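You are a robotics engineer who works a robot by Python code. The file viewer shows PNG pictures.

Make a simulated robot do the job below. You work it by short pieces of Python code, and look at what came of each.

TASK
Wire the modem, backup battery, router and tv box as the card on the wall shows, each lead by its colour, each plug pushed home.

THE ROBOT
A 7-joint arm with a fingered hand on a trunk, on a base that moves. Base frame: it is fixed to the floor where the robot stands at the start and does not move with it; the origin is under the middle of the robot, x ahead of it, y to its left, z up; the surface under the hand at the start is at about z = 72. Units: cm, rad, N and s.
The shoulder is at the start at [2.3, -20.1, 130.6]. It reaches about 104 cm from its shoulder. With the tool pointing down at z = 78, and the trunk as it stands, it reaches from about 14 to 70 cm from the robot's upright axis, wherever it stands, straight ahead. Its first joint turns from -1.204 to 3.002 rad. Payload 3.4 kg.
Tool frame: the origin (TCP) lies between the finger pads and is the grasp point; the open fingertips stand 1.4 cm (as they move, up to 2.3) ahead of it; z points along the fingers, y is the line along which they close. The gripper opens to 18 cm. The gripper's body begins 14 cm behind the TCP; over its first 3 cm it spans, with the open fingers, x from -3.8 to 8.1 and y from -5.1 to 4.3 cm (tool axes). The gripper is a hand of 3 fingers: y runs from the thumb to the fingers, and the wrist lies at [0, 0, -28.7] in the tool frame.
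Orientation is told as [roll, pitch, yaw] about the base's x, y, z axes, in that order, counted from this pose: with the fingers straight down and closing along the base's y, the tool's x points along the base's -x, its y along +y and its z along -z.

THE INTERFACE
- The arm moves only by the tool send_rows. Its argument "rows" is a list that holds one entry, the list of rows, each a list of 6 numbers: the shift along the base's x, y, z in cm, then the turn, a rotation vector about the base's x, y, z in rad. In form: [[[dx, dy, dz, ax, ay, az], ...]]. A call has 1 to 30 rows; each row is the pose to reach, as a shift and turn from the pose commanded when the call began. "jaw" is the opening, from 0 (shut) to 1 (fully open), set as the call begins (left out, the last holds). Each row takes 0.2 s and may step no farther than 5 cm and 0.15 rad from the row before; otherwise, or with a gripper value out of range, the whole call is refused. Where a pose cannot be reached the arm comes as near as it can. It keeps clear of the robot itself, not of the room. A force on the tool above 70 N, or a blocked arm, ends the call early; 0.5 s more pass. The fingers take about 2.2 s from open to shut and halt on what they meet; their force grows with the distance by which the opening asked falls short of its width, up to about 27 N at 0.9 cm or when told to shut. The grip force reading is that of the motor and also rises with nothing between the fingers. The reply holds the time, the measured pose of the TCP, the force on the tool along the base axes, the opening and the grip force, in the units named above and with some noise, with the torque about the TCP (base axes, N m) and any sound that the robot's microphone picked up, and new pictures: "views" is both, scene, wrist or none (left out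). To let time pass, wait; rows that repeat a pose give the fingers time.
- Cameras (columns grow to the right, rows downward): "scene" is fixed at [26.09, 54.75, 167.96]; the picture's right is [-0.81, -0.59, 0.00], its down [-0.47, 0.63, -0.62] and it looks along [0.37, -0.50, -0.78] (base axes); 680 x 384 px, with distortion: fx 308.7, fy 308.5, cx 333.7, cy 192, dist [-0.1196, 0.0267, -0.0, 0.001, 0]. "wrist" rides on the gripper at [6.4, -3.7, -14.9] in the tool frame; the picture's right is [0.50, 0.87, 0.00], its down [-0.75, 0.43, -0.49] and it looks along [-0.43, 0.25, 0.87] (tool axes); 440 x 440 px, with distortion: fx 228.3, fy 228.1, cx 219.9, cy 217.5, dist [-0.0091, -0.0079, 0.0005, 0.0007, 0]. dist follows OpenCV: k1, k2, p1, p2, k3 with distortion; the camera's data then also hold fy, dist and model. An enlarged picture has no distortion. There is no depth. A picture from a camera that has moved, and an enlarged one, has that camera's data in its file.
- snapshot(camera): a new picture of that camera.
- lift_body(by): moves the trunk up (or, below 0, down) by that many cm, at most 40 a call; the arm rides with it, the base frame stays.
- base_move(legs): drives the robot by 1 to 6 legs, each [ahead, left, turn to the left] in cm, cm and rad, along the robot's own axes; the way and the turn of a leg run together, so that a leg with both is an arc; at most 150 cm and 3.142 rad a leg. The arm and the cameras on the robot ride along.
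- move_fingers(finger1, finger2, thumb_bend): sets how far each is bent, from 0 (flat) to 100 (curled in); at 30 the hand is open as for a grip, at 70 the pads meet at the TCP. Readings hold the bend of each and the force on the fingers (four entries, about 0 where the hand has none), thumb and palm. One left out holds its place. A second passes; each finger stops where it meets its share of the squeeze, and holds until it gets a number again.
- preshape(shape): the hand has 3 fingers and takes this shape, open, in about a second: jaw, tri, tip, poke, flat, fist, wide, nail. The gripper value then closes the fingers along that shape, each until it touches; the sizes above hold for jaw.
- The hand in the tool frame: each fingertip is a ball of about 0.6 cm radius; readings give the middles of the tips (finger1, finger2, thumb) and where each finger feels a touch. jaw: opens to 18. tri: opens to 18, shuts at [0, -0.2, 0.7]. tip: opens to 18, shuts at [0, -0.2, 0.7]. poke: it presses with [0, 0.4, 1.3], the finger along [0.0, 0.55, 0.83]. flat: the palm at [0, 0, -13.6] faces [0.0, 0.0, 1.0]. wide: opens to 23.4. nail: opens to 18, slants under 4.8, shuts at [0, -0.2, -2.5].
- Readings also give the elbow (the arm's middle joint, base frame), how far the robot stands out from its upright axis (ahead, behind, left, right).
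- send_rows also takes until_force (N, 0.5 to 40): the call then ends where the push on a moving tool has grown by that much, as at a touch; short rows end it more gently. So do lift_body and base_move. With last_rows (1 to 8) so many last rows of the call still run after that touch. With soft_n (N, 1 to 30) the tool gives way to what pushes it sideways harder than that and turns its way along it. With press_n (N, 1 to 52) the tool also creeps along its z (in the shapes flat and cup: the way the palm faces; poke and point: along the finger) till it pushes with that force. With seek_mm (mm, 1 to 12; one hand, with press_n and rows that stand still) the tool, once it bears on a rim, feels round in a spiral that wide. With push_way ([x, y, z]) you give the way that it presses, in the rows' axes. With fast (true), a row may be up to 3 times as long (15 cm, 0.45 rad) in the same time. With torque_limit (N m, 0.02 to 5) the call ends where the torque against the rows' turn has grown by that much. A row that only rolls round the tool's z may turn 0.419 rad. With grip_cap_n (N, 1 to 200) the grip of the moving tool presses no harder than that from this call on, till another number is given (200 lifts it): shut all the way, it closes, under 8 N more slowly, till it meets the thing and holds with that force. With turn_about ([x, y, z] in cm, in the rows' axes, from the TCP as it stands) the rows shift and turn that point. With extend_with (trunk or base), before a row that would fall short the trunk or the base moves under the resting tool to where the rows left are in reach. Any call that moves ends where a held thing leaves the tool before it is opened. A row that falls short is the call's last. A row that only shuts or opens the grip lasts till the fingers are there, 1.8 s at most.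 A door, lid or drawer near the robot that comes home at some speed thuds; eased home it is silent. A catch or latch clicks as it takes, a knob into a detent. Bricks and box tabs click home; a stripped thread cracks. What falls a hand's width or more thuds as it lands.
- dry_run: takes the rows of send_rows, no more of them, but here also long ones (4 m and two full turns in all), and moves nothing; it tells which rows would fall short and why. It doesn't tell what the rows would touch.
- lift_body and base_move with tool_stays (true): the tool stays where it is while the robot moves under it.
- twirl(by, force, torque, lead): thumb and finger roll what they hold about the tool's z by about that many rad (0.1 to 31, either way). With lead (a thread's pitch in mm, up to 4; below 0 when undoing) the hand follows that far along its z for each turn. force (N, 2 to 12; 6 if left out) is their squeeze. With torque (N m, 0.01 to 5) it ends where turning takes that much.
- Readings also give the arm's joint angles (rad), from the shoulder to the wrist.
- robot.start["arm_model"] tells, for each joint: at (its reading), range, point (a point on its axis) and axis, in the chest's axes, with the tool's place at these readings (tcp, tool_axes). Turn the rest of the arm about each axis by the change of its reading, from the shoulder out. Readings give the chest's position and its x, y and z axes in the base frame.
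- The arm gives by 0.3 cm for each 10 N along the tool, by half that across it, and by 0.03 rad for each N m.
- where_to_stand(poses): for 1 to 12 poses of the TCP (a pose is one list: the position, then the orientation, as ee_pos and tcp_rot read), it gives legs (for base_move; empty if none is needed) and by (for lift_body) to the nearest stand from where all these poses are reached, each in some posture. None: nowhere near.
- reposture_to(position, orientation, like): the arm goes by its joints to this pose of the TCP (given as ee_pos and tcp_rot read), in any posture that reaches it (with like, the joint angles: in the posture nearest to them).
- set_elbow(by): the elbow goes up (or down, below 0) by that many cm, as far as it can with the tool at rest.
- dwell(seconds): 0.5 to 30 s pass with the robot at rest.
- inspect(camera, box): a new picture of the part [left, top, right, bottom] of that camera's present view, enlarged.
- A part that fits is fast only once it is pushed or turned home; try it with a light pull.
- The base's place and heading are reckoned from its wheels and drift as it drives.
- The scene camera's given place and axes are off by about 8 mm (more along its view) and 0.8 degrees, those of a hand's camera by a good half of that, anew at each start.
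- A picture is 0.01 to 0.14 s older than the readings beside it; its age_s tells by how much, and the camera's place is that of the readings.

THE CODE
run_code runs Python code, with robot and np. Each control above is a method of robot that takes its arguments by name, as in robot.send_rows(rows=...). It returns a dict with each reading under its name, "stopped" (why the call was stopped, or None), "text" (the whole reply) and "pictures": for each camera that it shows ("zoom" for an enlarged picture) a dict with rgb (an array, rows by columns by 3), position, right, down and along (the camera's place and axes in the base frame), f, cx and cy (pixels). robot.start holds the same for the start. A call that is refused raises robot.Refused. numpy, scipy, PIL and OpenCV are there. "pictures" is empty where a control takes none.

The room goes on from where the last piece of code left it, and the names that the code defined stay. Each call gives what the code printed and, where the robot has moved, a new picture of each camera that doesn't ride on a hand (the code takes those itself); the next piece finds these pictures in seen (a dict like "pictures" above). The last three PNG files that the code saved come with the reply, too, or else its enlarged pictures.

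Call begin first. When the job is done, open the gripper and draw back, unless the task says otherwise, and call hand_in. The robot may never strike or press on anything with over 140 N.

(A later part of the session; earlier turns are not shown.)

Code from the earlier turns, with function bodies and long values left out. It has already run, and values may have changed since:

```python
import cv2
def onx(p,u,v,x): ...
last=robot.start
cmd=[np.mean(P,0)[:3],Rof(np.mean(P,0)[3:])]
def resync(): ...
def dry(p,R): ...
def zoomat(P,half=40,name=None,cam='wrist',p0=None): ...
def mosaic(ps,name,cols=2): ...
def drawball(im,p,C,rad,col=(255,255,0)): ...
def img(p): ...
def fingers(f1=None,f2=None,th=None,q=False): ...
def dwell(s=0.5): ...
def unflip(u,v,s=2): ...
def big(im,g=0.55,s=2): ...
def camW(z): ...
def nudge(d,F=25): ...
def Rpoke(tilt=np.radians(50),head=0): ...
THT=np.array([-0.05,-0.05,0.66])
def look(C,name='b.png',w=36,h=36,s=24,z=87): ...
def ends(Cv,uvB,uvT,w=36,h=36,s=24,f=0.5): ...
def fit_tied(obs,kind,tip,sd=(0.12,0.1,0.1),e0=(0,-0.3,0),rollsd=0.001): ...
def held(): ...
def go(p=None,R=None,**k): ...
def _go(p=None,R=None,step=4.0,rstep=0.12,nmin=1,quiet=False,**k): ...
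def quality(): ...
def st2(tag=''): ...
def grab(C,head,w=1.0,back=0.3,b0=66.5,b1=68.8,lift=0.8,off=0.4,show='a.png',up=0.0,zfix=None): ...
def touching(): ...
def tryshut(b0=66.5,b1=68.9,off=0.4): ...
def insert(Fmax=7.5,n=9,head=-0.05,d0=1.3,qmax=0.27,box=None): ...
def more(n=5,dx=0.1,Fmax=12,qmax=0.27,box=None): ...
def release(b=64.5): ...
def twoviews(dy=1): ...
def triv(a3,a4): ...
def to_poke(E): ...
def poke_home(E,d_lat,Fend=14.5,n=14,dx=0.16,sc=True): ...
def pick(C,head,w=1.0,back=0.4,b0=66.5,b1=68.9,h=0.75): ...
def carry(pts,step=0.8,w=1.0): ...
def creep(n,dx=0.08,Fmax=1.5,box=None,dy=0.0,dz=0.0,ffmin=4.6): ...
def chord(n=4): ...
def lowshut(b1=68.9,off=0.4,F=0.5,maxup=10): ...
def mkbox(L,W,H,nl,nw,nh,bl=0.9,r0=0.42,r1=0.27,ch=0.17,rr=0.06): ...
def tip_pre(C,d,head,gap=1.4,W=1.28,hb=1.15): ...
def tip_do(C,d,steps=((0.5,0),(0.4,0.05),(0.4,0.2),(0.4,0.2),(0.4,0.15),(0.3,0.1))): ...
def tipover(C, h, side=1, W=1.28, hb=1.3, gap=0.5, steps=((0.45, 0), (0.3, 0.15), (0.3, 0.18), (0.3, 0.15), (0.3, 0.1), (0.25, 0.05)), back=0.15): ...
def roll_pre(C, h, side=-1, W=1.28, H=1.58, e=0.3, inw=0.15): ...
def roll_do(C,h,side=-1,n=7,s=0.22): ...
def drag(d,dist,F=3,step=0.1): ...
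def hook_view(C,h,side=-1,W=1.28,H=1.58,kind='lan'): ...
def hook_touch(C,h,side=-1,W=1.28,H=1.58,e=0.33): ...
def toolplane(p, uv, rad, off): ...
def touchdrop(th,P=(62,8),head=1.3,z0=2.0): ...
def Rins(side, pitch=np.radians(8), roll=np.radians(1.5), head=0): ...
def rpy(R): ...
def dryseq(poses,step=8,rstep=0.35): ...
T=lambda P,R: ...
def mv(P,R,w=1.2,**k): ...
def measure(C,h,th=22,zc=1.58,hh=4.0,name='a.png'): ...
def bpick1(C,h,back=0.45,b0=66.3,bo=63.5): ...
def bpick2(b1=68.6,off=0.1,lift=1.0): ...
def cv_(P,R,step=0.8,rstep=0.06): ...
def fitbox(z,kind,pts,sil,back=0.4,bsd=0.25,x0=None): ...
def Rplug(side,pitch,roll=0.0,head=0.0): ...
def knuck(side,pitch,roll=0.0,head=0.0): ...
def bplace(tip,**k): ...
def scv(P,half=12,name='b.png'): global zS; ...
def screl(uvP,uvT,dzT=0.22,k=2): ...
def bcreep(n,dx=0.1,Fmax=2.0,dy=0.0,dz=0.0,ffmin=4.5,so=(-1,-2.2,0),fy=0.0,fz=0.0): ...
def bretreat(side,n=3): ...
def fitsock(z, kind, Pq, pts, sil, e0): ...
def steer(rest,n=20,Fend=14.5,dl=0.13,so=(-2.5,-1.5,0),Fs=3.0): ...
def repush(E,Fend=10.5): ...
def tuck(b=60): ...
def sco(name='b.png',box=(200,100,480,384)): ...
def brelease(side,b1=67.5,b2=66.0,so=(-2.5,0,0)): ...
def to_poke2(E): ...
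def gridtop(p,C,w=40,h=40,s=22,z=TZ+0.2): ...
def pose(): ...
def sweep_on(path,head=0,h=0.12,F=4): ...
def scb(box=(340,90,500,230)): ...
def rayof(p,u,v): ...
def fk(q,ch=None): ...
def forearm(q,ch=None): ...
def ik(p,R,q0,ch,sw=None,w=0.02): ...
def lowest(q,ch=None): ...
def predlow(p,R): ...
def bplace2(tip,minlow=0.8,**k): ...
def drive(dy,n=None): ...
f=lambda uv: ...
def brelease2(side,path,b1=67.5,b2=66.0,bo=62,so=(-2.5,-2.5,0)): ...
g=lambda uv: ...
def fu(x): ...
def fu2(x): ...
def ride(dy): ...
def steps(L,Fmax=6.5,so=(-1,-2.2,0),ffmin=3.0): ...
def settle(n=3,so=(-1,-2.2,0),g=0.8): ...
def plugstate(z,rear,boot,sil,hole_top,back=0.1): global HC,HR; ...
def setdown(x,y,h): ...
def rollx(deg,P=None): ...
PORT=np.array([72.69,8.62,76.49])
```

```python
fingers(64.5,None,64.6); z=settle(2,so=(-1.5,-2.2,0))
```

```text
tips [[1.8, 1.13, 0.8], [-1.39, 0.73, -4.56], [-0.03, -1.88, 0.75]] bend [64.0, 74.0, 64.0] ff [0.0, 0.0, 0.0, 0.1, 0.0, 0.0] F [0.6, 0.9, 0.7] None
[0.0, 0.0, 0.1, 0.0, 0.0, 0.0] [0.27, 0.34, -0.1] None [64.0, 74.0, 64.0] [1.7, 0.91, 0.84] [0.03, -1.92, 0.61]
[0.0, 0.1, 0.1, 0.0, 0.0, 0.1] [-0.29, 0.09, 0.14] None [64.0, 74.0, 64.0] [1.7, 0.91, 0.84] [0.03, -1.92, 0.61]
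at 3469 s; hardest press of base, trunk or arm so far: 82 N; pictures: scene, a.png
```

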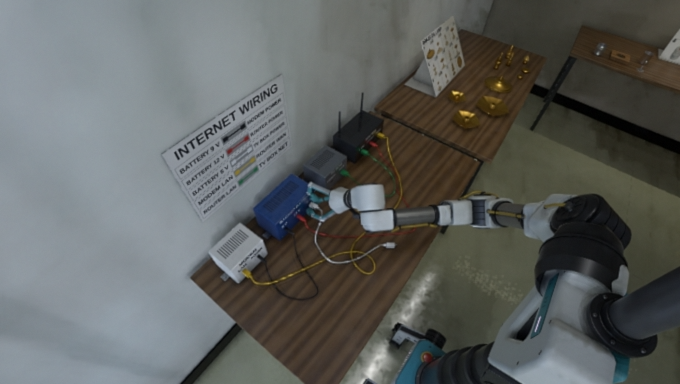

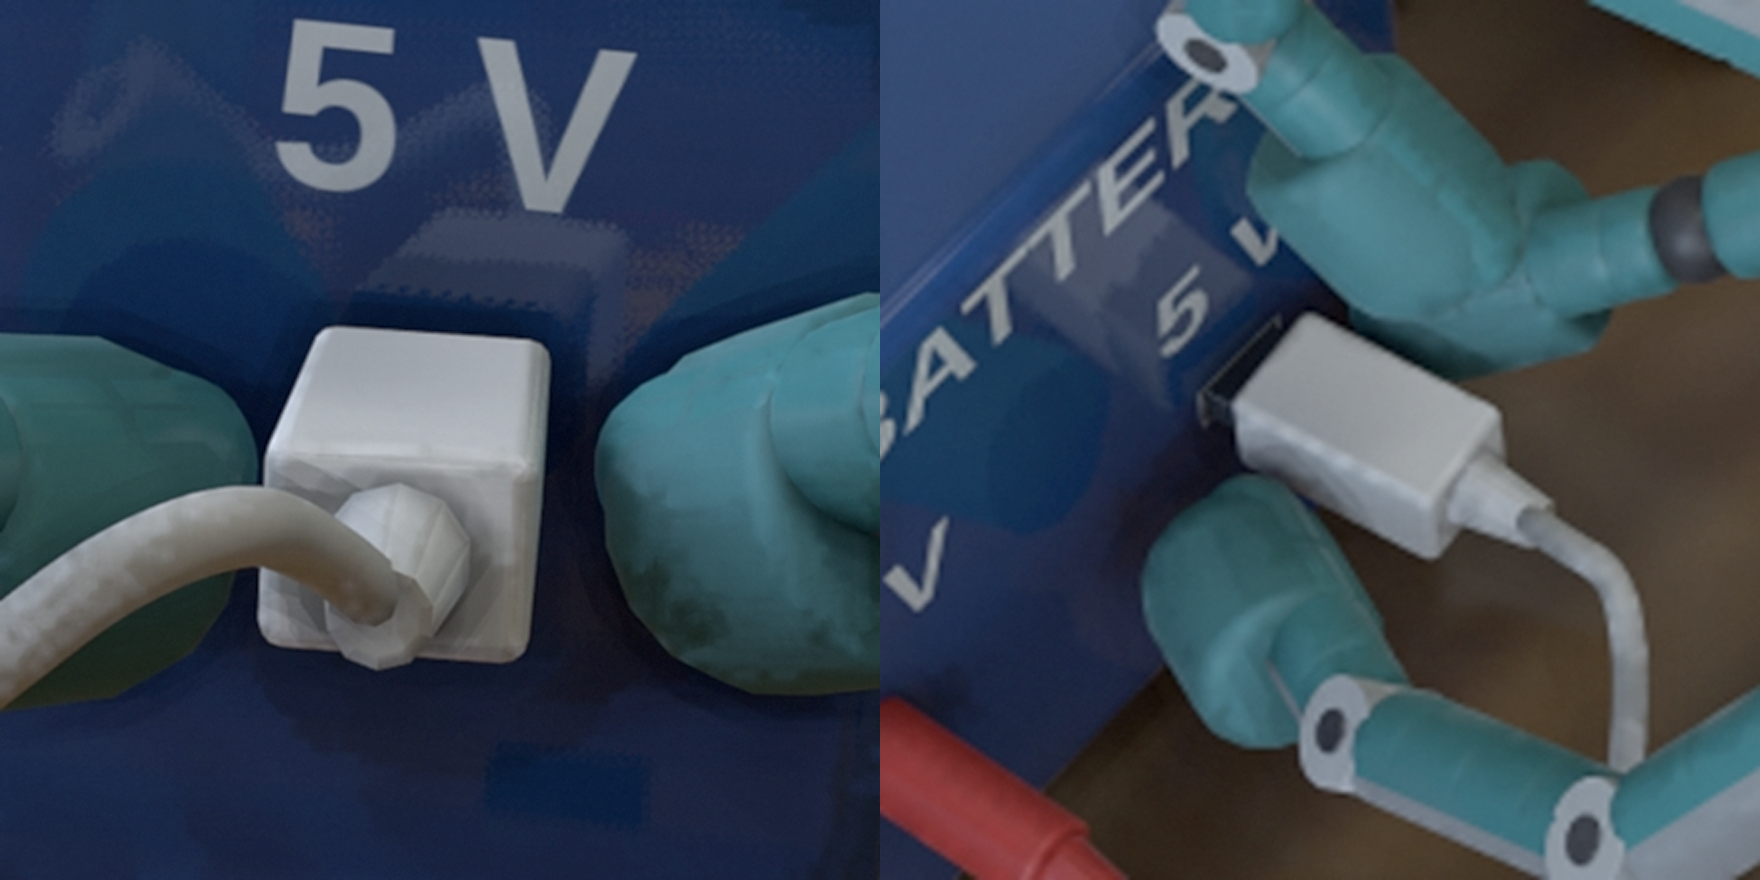

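```python
q=camW(z); E=onx(q,*unflip(380,620),68.45); Rr=onx(q,*unflip(396,558),69.43); print(E,Rr,PORT)
resync(); go(cmd[0]+[-0.3,0,1.2],step=0.25,until_force=3,quiet=True); dwell(); print(last['finger forces'],last['mean force'])
go(cmd[0]+[-1.5,0,3.0],step=0.6,until_force=3,quiet=True); dwell(); print(last['finger forces'],last['mean force'])
go(cmd[0]+[-5,0,3.0],step=1.0,until_force=4,quiet=True); dwell(); resync()
R=Rpoke(); print(predlow(E-R@THT,R),dry(E+[-6,0,5]-R@THT,R)[:80])
scv(PORT+[-1.5,-2.2,0],8);
```

```text
[68.45  8.22 76.54] [69.43  8.3  76.54] [72.69  8.62 76.49]
[0.0, 0.0, 0.0, 0.1, 0.0, 0.0] [-0.24, -0.03, 0.34]
[0.0, 0.0, 0.0, 0.0, 0.0, 0.0] [-0.2, -0.1, -0.06]
(np.float64(16.4), np.float64(1.84), np.float64(0.0)) every row is in reach
fingertips at the last pose, as now bent (base frame): [[6
at 3477 s; hardest press of base, trunk or arm so far: 82 N; pictures: scene, b.png
```

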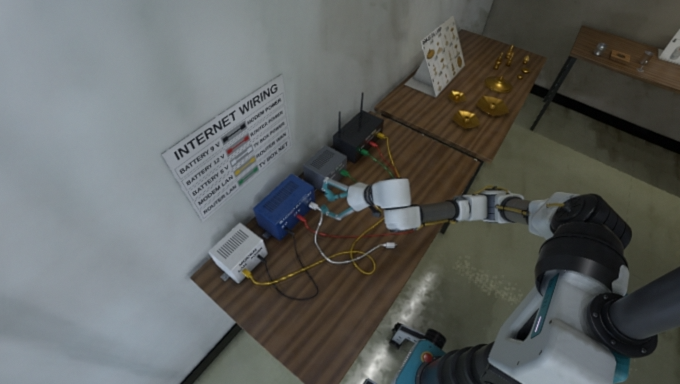

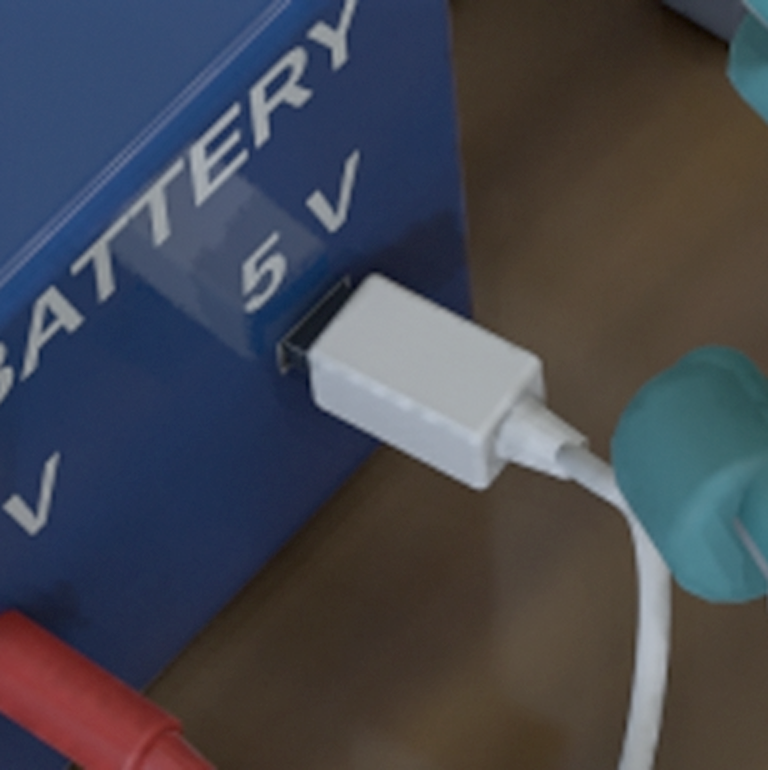

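```python
zP=to_poke2(E)
```

```text
[11.7, -2.92, 83.67] [0.04, 0.03, 0.03]
at 3487 s; hardest press of base, trunk or arm so far: 82 N; pictures: scene, a.png
```

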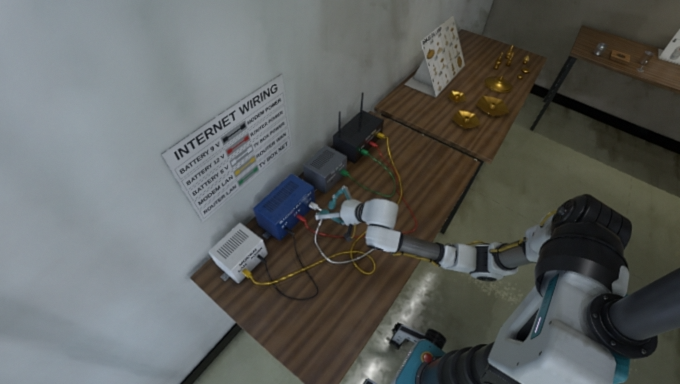

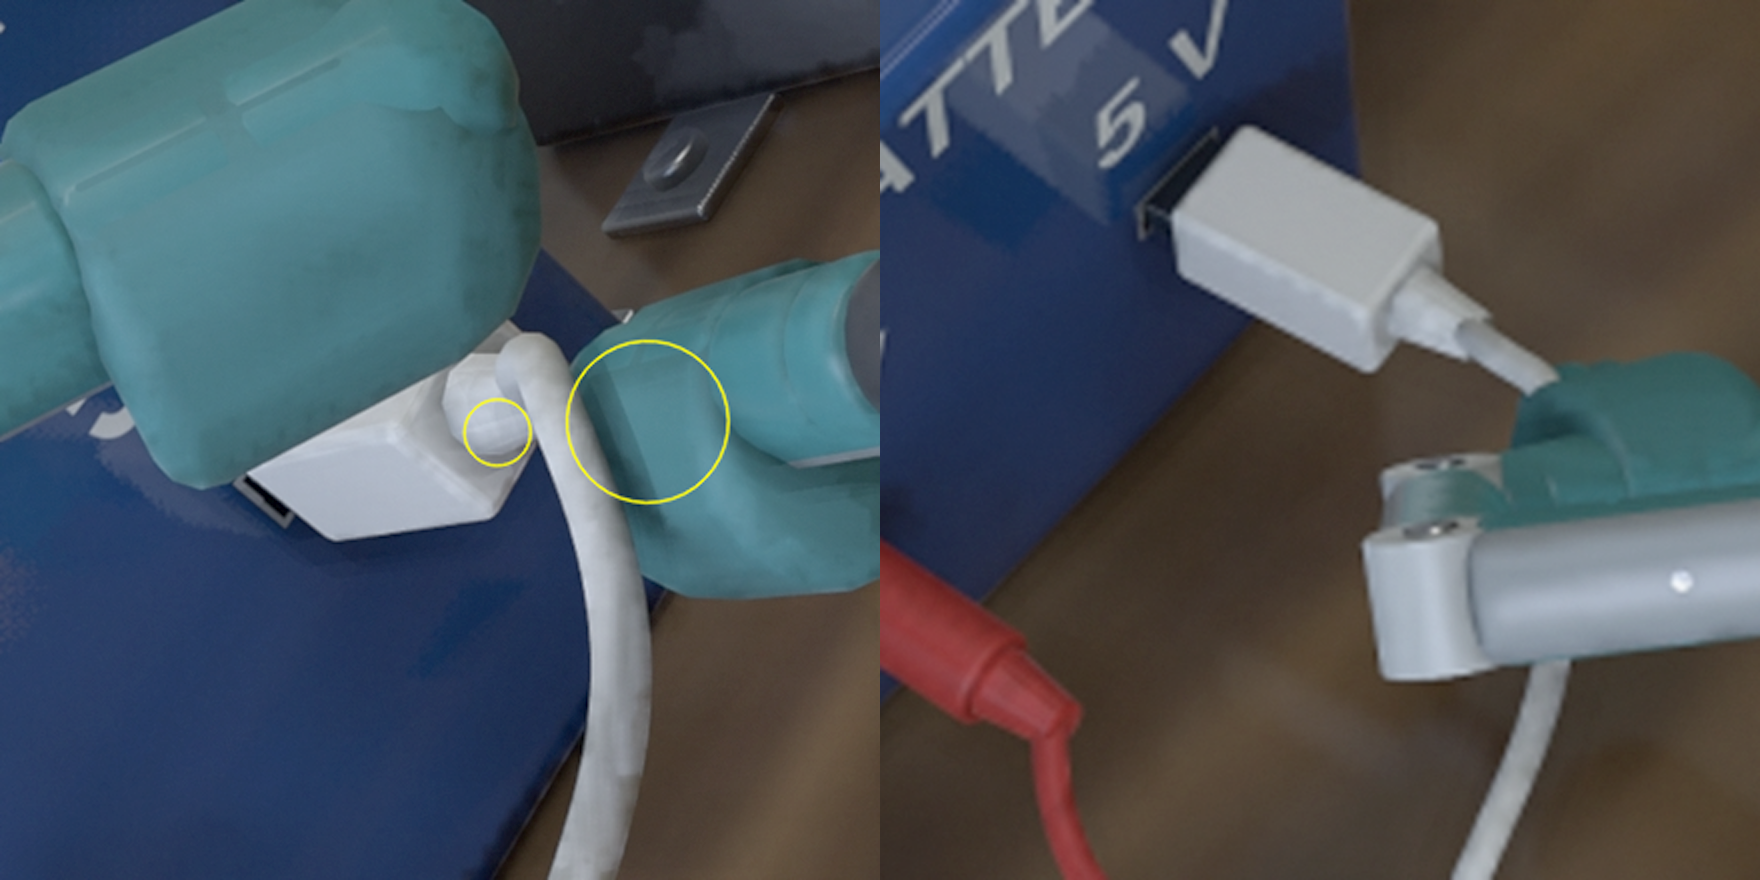

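```python
q=camW(zP)
for n,uv,x in [('port LT',(236,483),72.69),('port LB',(288,526),72.69),('rear LT',(397,428),69.43),('rear LB',(494,517),69.43),('front LB',(335,541),72.15),('boot',(512,398),68.45)]:
    print(n,onx(q,*unflip(*uv),x))
print(cmd[0]+cmd[1]@THT, THT)
```

```text
port LT [72.69  8.73 76.64]
port LB [72.69  8.72 75.96]
rear LT [69.43  8.42 76.9 ]
rear LB [69.43  8.44 75.69]
front LB [72.15  8.7  75.69]
boot [68.45  7.91 76.6 ]
[66.25  8.22 76.54] [-0.05 -0.05  0.66]
at 3487 s; hardest press of base, trunk or arm so far: 82 N; pictures: none, as the robot has not moved
```

```python
E=np.array([68.45,7.64,76.35]); R=Rpoke()
go(E+[-2.3,0,0]-R@THT,R,step=0.2,quiet=True,until_force=3); dwell(); print(last['ee_pos'],cmd[0],last['mean force'])
go(E+[-1.7,0,0]-R@THT,R,step=0.15,quiet=True,until_force=3); dwell(); print(last['ee_pos'],cmd[0],last['mean force'],last.get('touch'))
zP=zoomat(E+[1,0,0],42); q=camW(zP); im=img(zP); drawball(im,q,E,0.27); drawball(im,q,cmd[0]+cmd[1]@THT,0.6)
mosaic([big(im,0.7),cv2.resize(scv(E+[0.5,-1.5,0],7,None),(880,880))],'a.png')
```

```text
[65.83, 7.71, 76.83] [65.68  7.69 76.81] [-0.36, -0.71, 0.27]
[66.2, 7.87, 76.87] [66.28  7.69 76.81] [0.0, 0.31, -0.34] None
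at 3491 s; hardest press of base, trunk or arm so far: 82 N; pictures: scene, a.png
```

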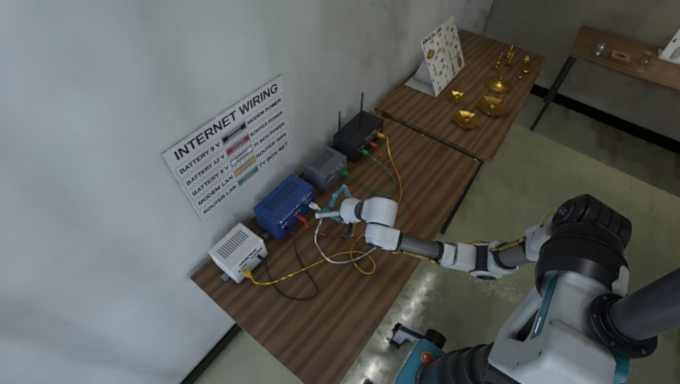

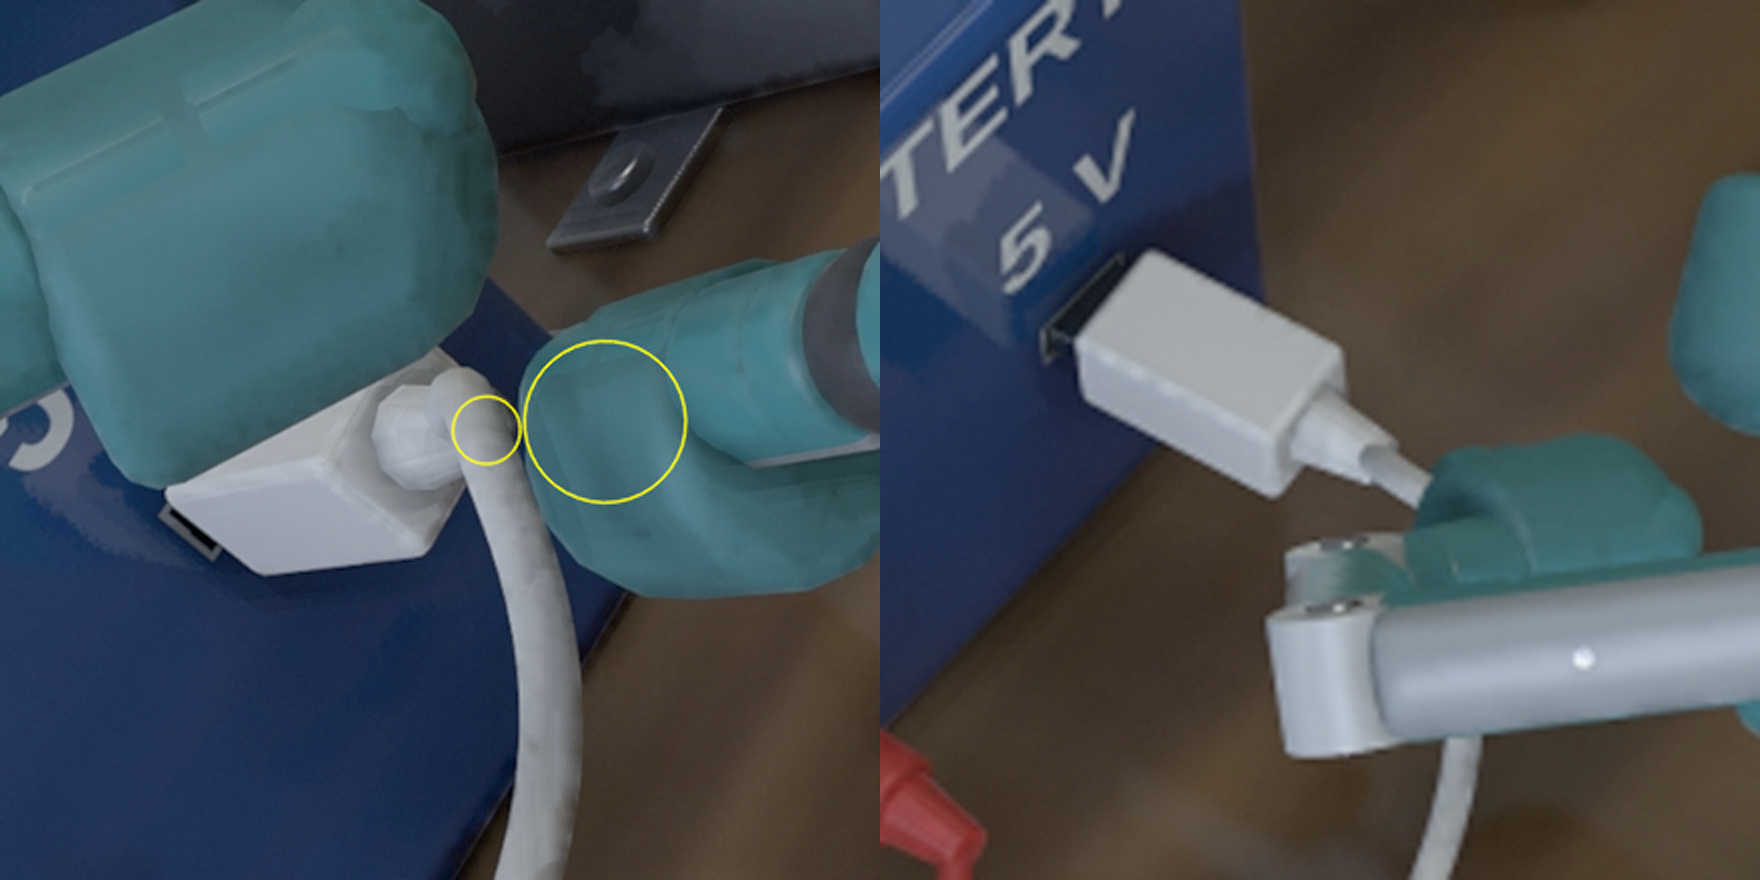

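```python
rest=steer((0.3,0.0),n=9,Fend=6,so=(-2.5,-2.2,0))
```

```text
cmd [66.4   7.69 76.81] ee [66.25, 7.72, 76.72] F [-0.05, -0.31, -0.25] ff 0.0 0.0 heard None touch None
cmd [66.52  7.69 76.81] ee [66.68, 7.81, 76.88] F [0.16, 0.32, -0.34] ff 0.0 0.0 heard None touch None
cmd [66.64  7.69 76.81] ee [66.72, 7.71, 76.89] F [0.23, -0.38, 0.04] ff 0.0 0.0 heard None touch None
cmd [66.76  7.69 76.81] ee [66.72, 7.71, 76.89] F [-0.25, -0.3, -0.05] ff 0.0 0.1 heard None touch None
cmd [66.88  7.69 76.81] ee [66.92, 7.67, 76.76] F [-0.68, -0.41, -0.18] ff 0.1 0.5 heard None touch [None, [0.02, 0.37, 1.11]]
cmd [67.    7.69 76.81] ee [66.99, 7.59, 76.8] F [-1.86, 0.18, -0.06] ff 0.0 2.0 heard None touch [None, [0.22, 0.25, 1.14]]
cmd [67.15  7.82 76.81] ee [67.0, 7.88, 76.64] F [-4.69, -0.85, -0.64] ff 0.0 4.1 heard None touch [None, [0.15, 0.3, 1.05]]
cmd [67.3   7.95 76.81] ee [67.45, 7.88, 76.74] F [0.04, -0.58, 0.03] ff 0.0 0.5 heard None touch [None, [0.47, 0.29, 0.7]]
cmd [67.45  7.95 76.81] ee [67.39, 8.12, 76.75] F [-0.26, -0.22, -0.16] ff 0.0 0.3 heard None touch [None, [0.51, 0.16, 0.73]]
went 1.1899999999999977 rest [0.04 0.  ]
at 3505 s; hardest press of base, trunk or arm so far: 82 N; pictures: scene, a.png
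```

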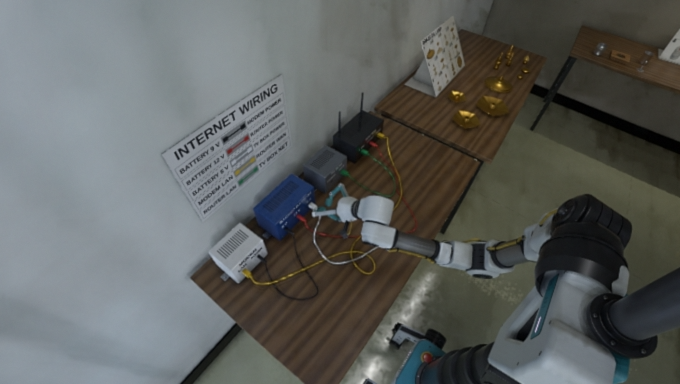

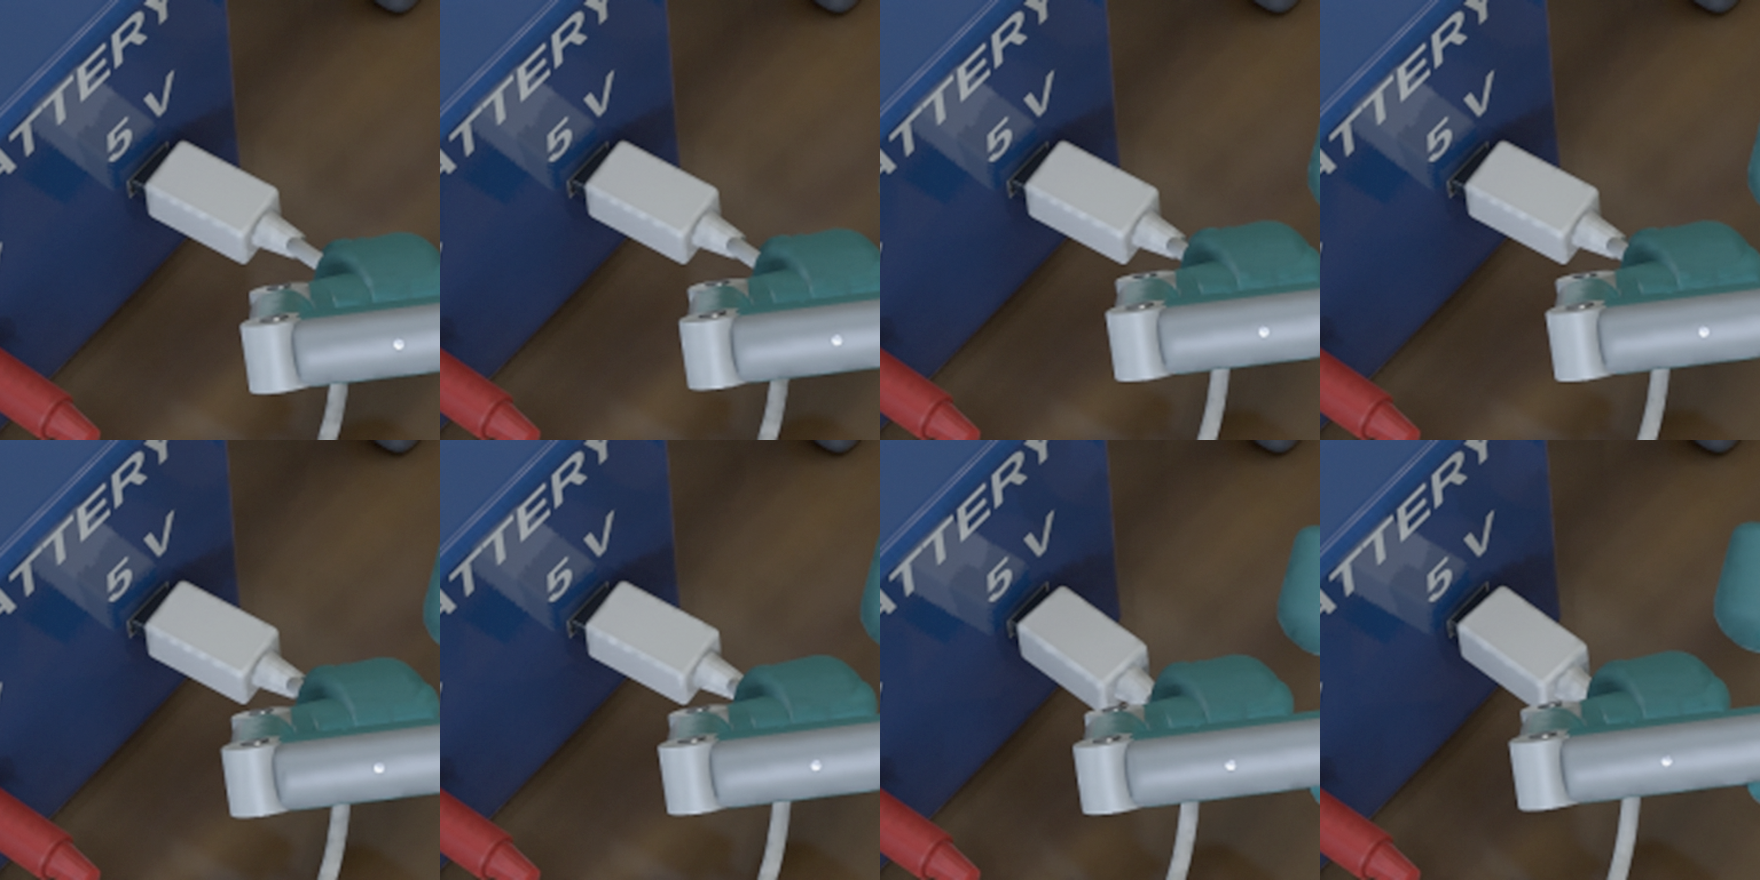

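```python
zP=zoomat(E+[1,0,0],42); q=camW(zP); im=img(zP); drawball(im,q,E,0.27); drawball(im,q,cmd[0]+cmd[1]@THT,0.6)
mosaic([big(im,0.7),cv2.resize(scv(E+[1.5,-1.5,0],6,None),(880,880))],'a.png'); print(cmd[0]+cmd[1]@THT)
```

```text
[67.92  7.9  76.35]
at 3505 s; hardest press of base, trunk or arm so far: 82 N; pictures: a.png
```

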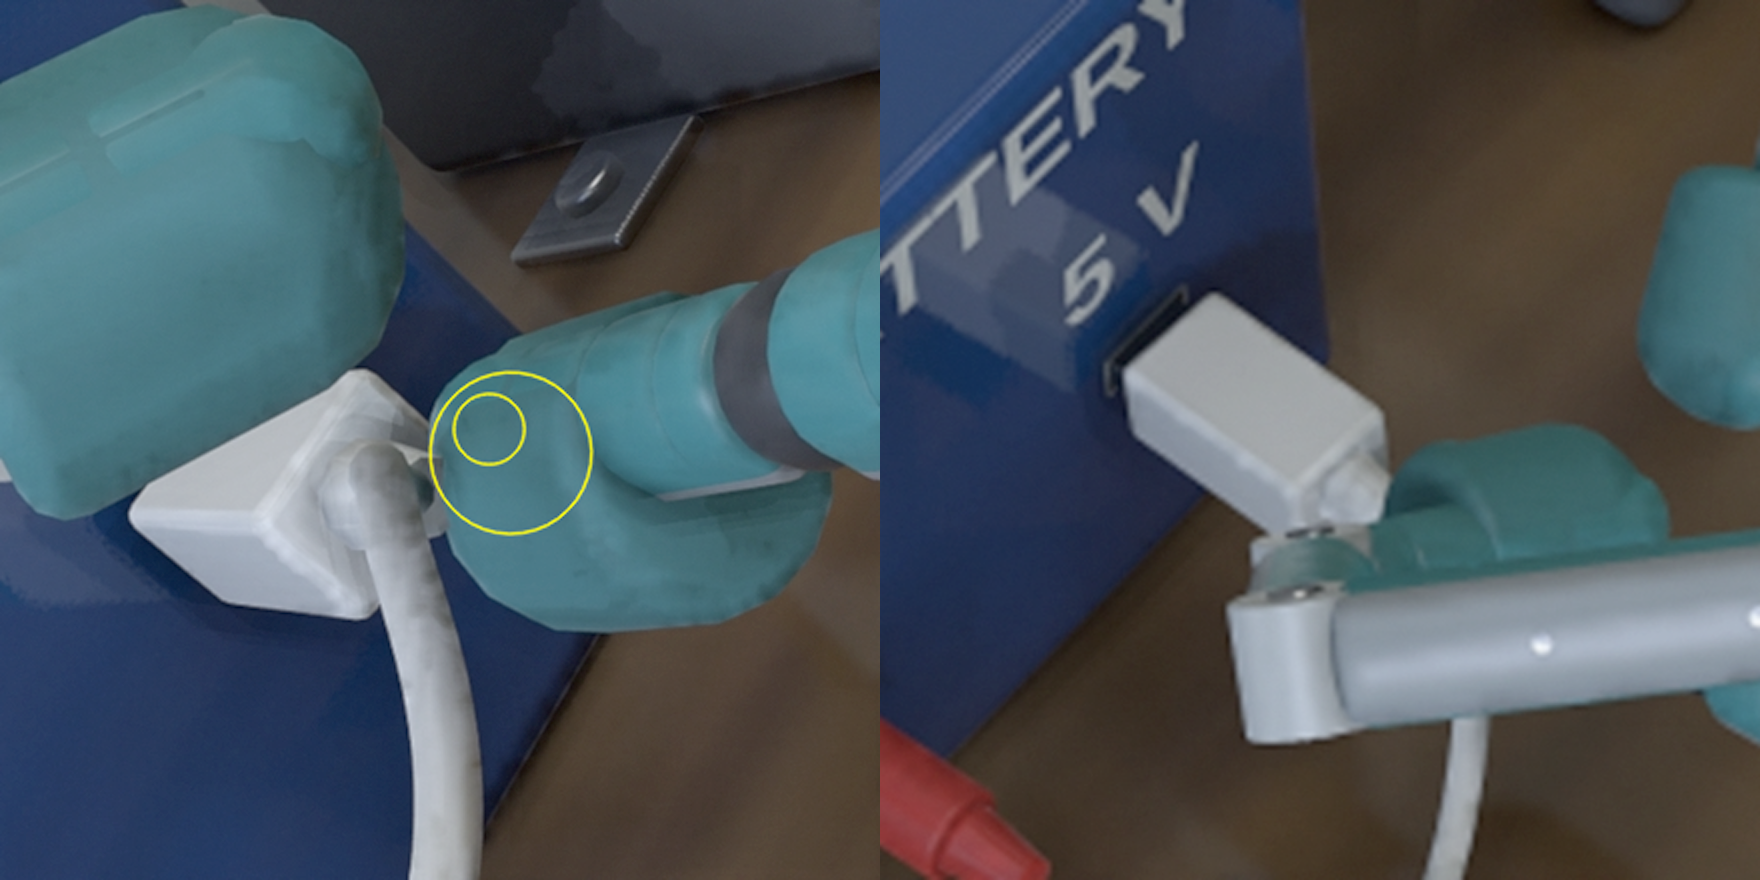

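```python
for n,uv,x in [('rear LT',(262,515),69.5),('rear LB',(365,617),69.5),('rear RT',(358,370),69.35),('front LT',(131,515),72.2),('boot',(372,485),68.5)]:
    print(n,onx(q,*unflip(*uv),x))
go(cmd[0]+[-1.4,0,0],step=0.15,quiet=True); dwell(); print(last['mean force'],last.get('touch'))
zP=zoomat(E+[1,0,0],42); q=camW(zP); im=img(zP); drawball(im,q,E,0.27); drawball(im,q,cmd[0]+cmd[1]@THT,0.6)
mosaic([big(im,0.7),cv2.resize(scv(E+[1.5,-1.5,0],6,None),(880,880))],'a.png'); print(cmd[0]+cmd[1]@THT)
```

```text
rear LT [69.5   9.   77.07]
rear LB [69.5   9.08 75.86]
rear RT [69.35  7.64 77.15]
front LT [72.2   8.86 76.97]
boot [68.5   8.6  76.88]
[-0.08, -0.34, 0.16] None
[66.52  7.9  76.35]
at 3507 s; hardest press of base, trunk or arm so far: 82 N; pictures: scene, a.png
```

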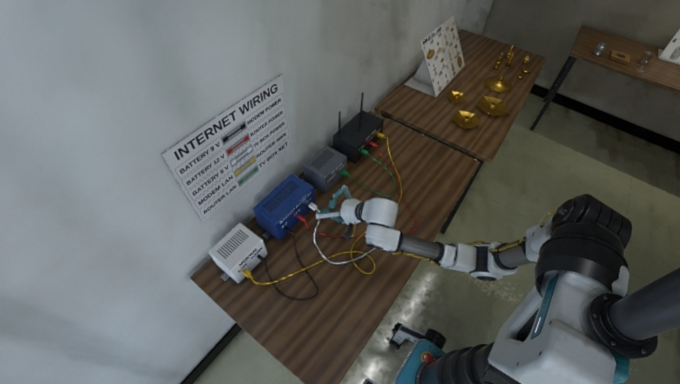

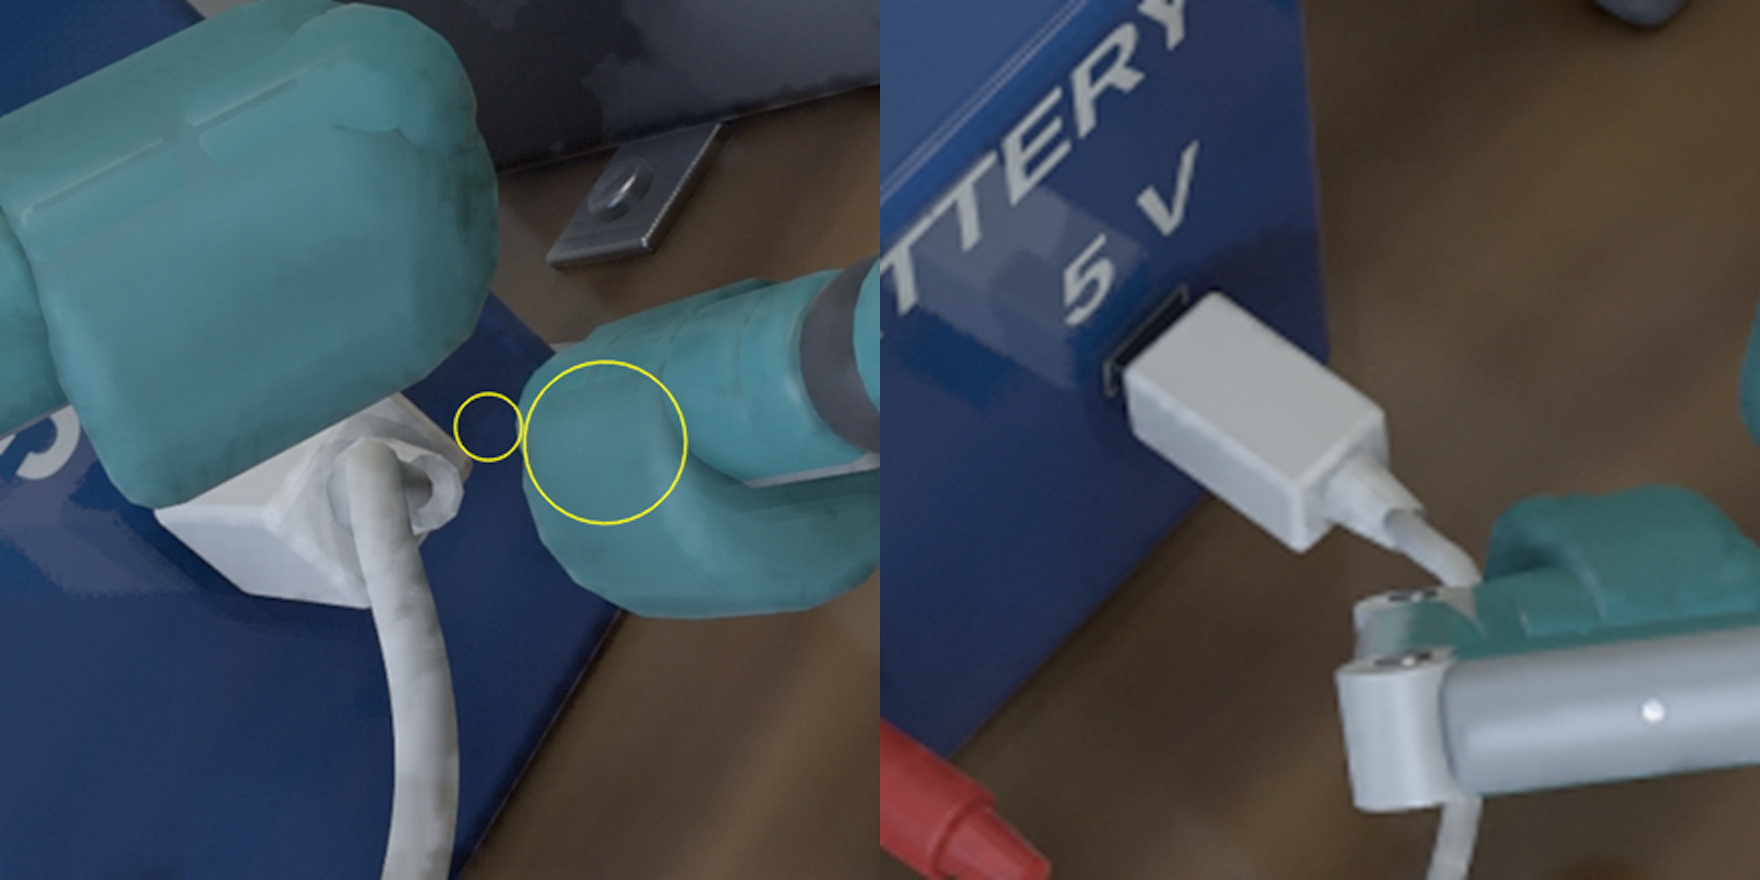

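```python
for n,uv,x in [('rear LT',(275,514),69.5),('rear LB',(368,606),69.5),('front LB',(243,594),72.2),('boot',(427,490),68.5)]:
    print(n,onx(q,*unflip(*uv),x))
E=onx(q,*unflip(427,490),68.5); print(last['ee_pos'],cmd[0])
go(E+[-1.9,0,0]-R@THT,R,step=0.15,quiet=True,until_force=3); dwell(); print(last['ee_pos'],cmd[0],last['mean force'],last.get('touch'))
for i in range(9):
    nudge([0.13,0,0])
    if last['mean force'][0]<-1.3: break
zP=zoomat(E+[1,0,0],42); q=camW(zP); im=img(zP); drawball(im,q,E,0.27); drawball(im,q,cmd[0]+cmd[1]@THT,0.6)
mosaic([big(im,0.7),cv2.resize(scv(E+[1.5,-1.5,0],6,None),(880,880))],'a.png'); print(cmd[0]+cmd[1]@THT,E)
```

```text
rear LT [69.5   9.04 77.03]
rear LB [69.5   9.12 75.89]
front LB [72.2   8.98 75.81]
boot [68.5   8.38 76.46]
[66.0, 7.95, 76.84] [66.05  7.95 76.81]
[66.25, 8.51, 76.88] [66.13  8.43 76.93] [-0.16, 0.16, 0.12] None
cmd [66.26  8.43 76.93] ee [66.26, 8.52, 76.82] F [-0.11, -0.23, 0.49] ff 0.0 0.1 heard None touch None
cmd [66.39  8.43 76.93] ee [66.44, 8.5, 76.93] F [-0.03, -0.24, 0.11] ff 0.0 0.0 heard None touch None
cmd [66.52  8.43 76.93] ee [66.49, 8.4, 76.92] F [-0.07, -0.23, 0.36] ff 0.0 0.0 heard None touch None
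cmd [66.65  8.43 76.93] ee [66.52, 8.39, 76.95] F [0.11, -0.03, 0.06] ff 0.0 0.0 heard None touch None
cmd [66.78  8.43 76.93] ee [66.84, 8.49, 76.9] F [-0.35, 0.26, -0.11] ff 0.1 0.5 heard None touch [None, [0.14, 0.32, 1.11]]
cmd [66.91  8.43 76.93] ee [66.91, 8.59, 76.96] F [-1.33, -0.16, -0.21] ff 0.1 1.4 heard None touch [None, [0.05, 0.44, 1.09]]
[67.38  8.38 76.46] [68.5   8.38 76.46]
at 3518 s; hardest press of base, trunk or arm so far: 82 N; pictures: scene, a.png
```

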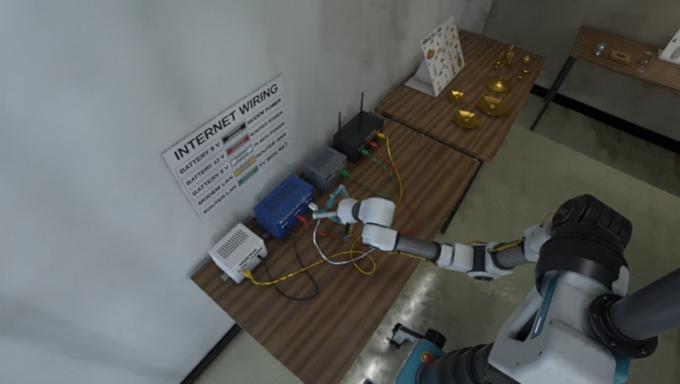

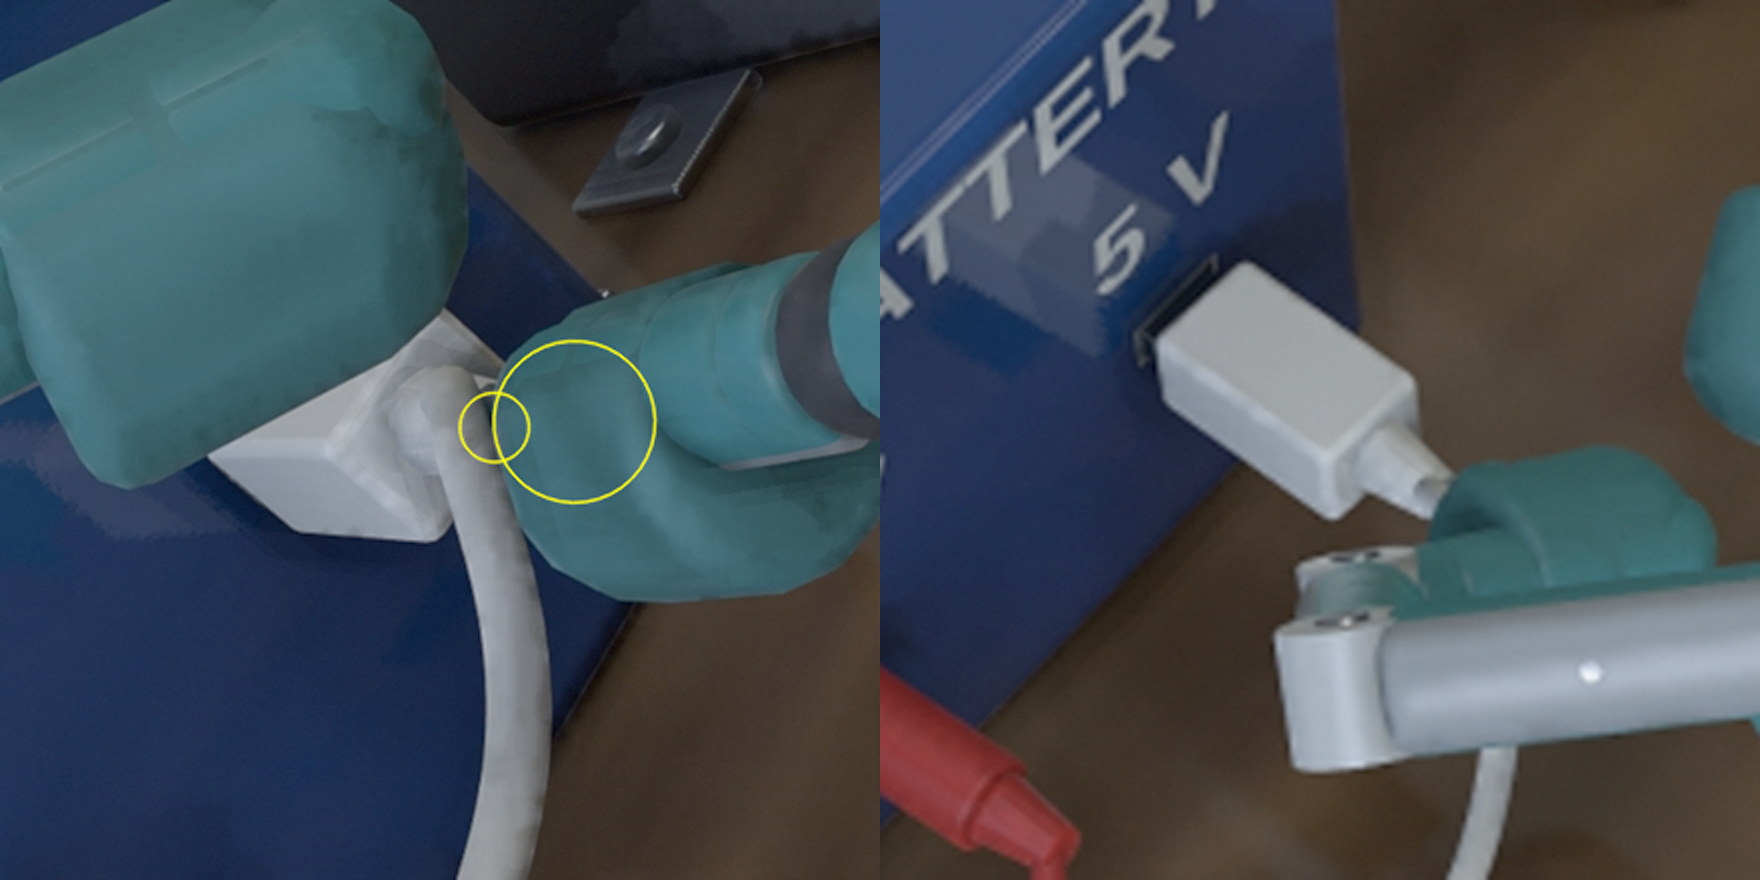

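```python
rest=steer((0.0,0.0),n=6,Fend=7,so=(-2.5,-2.2,0))
```

```text
cmd [67.06  8.43 76.93] ee [67.03, 8.54, 76.84] F [-4.2, -0.05, -0.4] ff 0.0 4.1 heard None touch [None, [0.07, 0.21, 1.05]]
cmd [67.21  8.43 76.93] ee [67.24, 8.4, 76.9] F [-1.61, -1.06, -1.28] ff 0.0 2.1 heard None touch [None, [0.35, 0.37, 0.65]]
cmd [67.36  8.43 76.93] ee [67.41, 8.54, 76.97] F [-1.24, -1.12, -0.94] ff 0.0 1.6 heard None touch [None, [0.31, 0.42, 0.6]]
cmd [67.51  8.43 76.93] ee [67.58, 8.4, 76.89] F [-1.55, -0.35, -1.46] ff 0.0 1.8 heard None touch [None, [0.3, 0.29, 0.73]]
cmd [67.66  8.43 76.93] ee [67.69, 8.45, 76.92] F [-2.21, -0.92, -0.76] ff 0.0 2.3 heard None touch [None, [0.27, 0.28, 0.78]]
cmd [67.81  8.43 76.93] ee [67.88, 8.54, 76.95] F [-2.24, -1.31, -1.19] ff 0.1 3.0 heard None touch [None, [0.14, 0.28, 0.84]]
went 0.9699999999999989 rest [0. 0.]
at 3527 s; hardest press of base, trunk or arm so far: 82 N; pictures: scene, a.png
```

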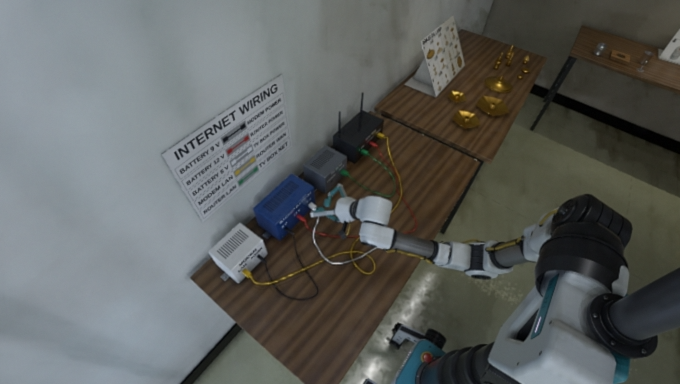

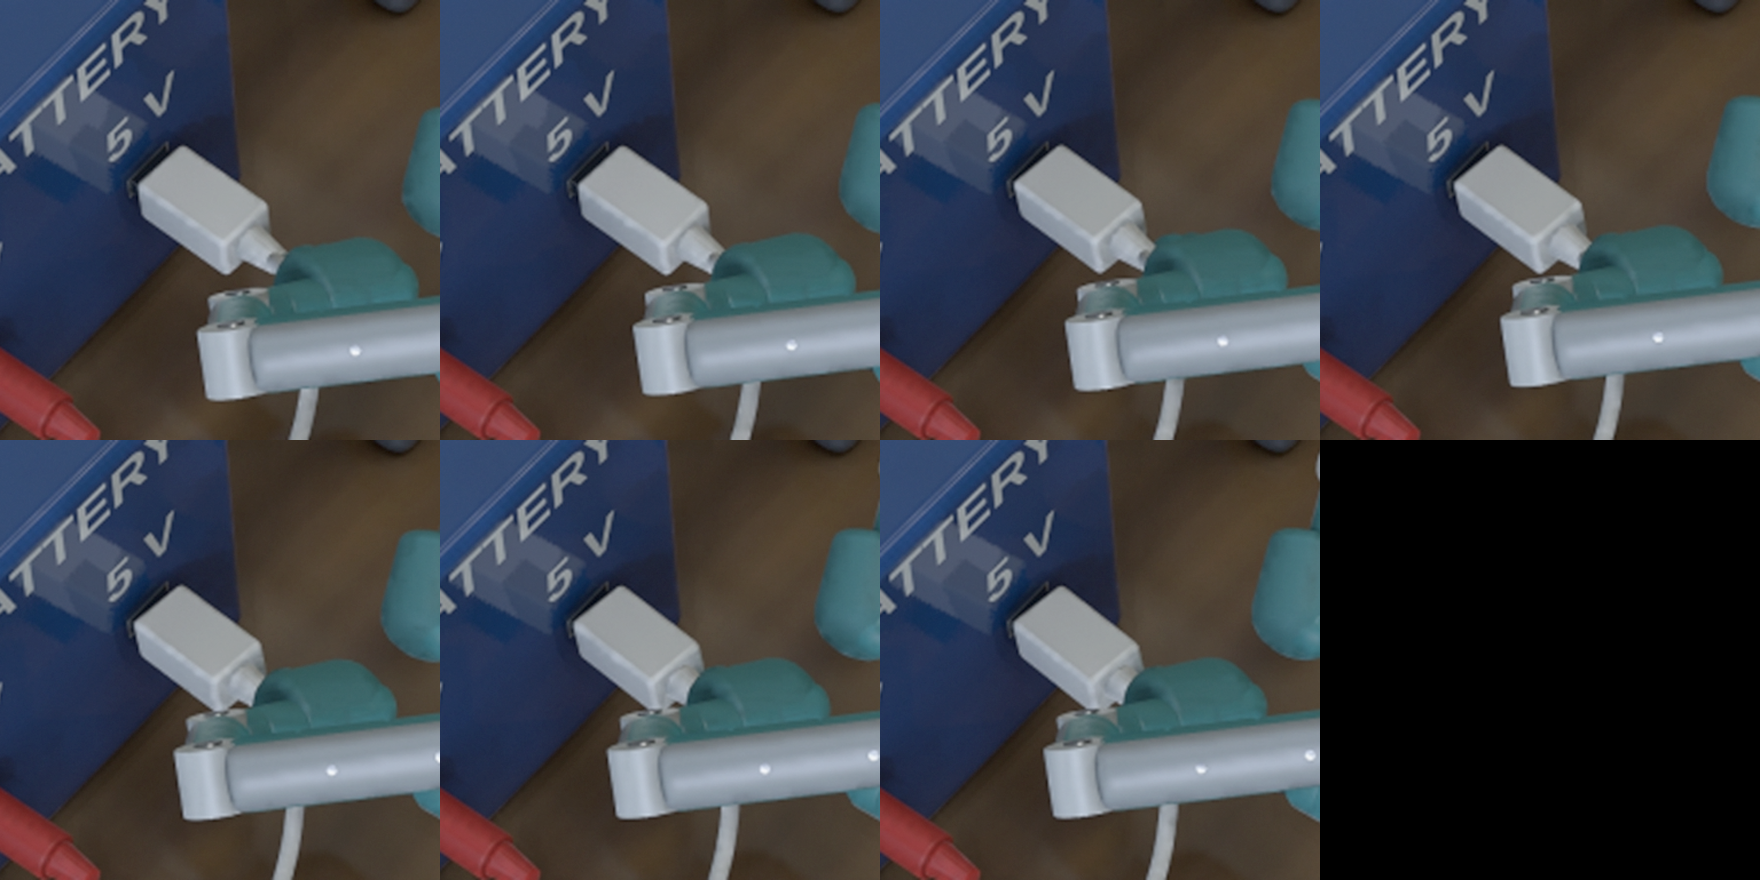

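```python
zP=zoomat(E+[1,0,0],42); q=camW(zP); im=img(zP); drawball(im,q,E,0.27); drawball(im,q,cmd[0]+cmd[1]@THT,0.6)
mosaic([big(im,0.7),cv2.resize(scv(E+[1.5,-1.5,0],6,None),(880,880))],'a.png'); print(cmd[0]+cmd[1]@THT,E)
```

```text
[68.28  8.38 76.46] [68.5   8.38 76.46]
at 3527 s; hardest press of base, trunk or arm so far: 82 N; pictures: a.png
```

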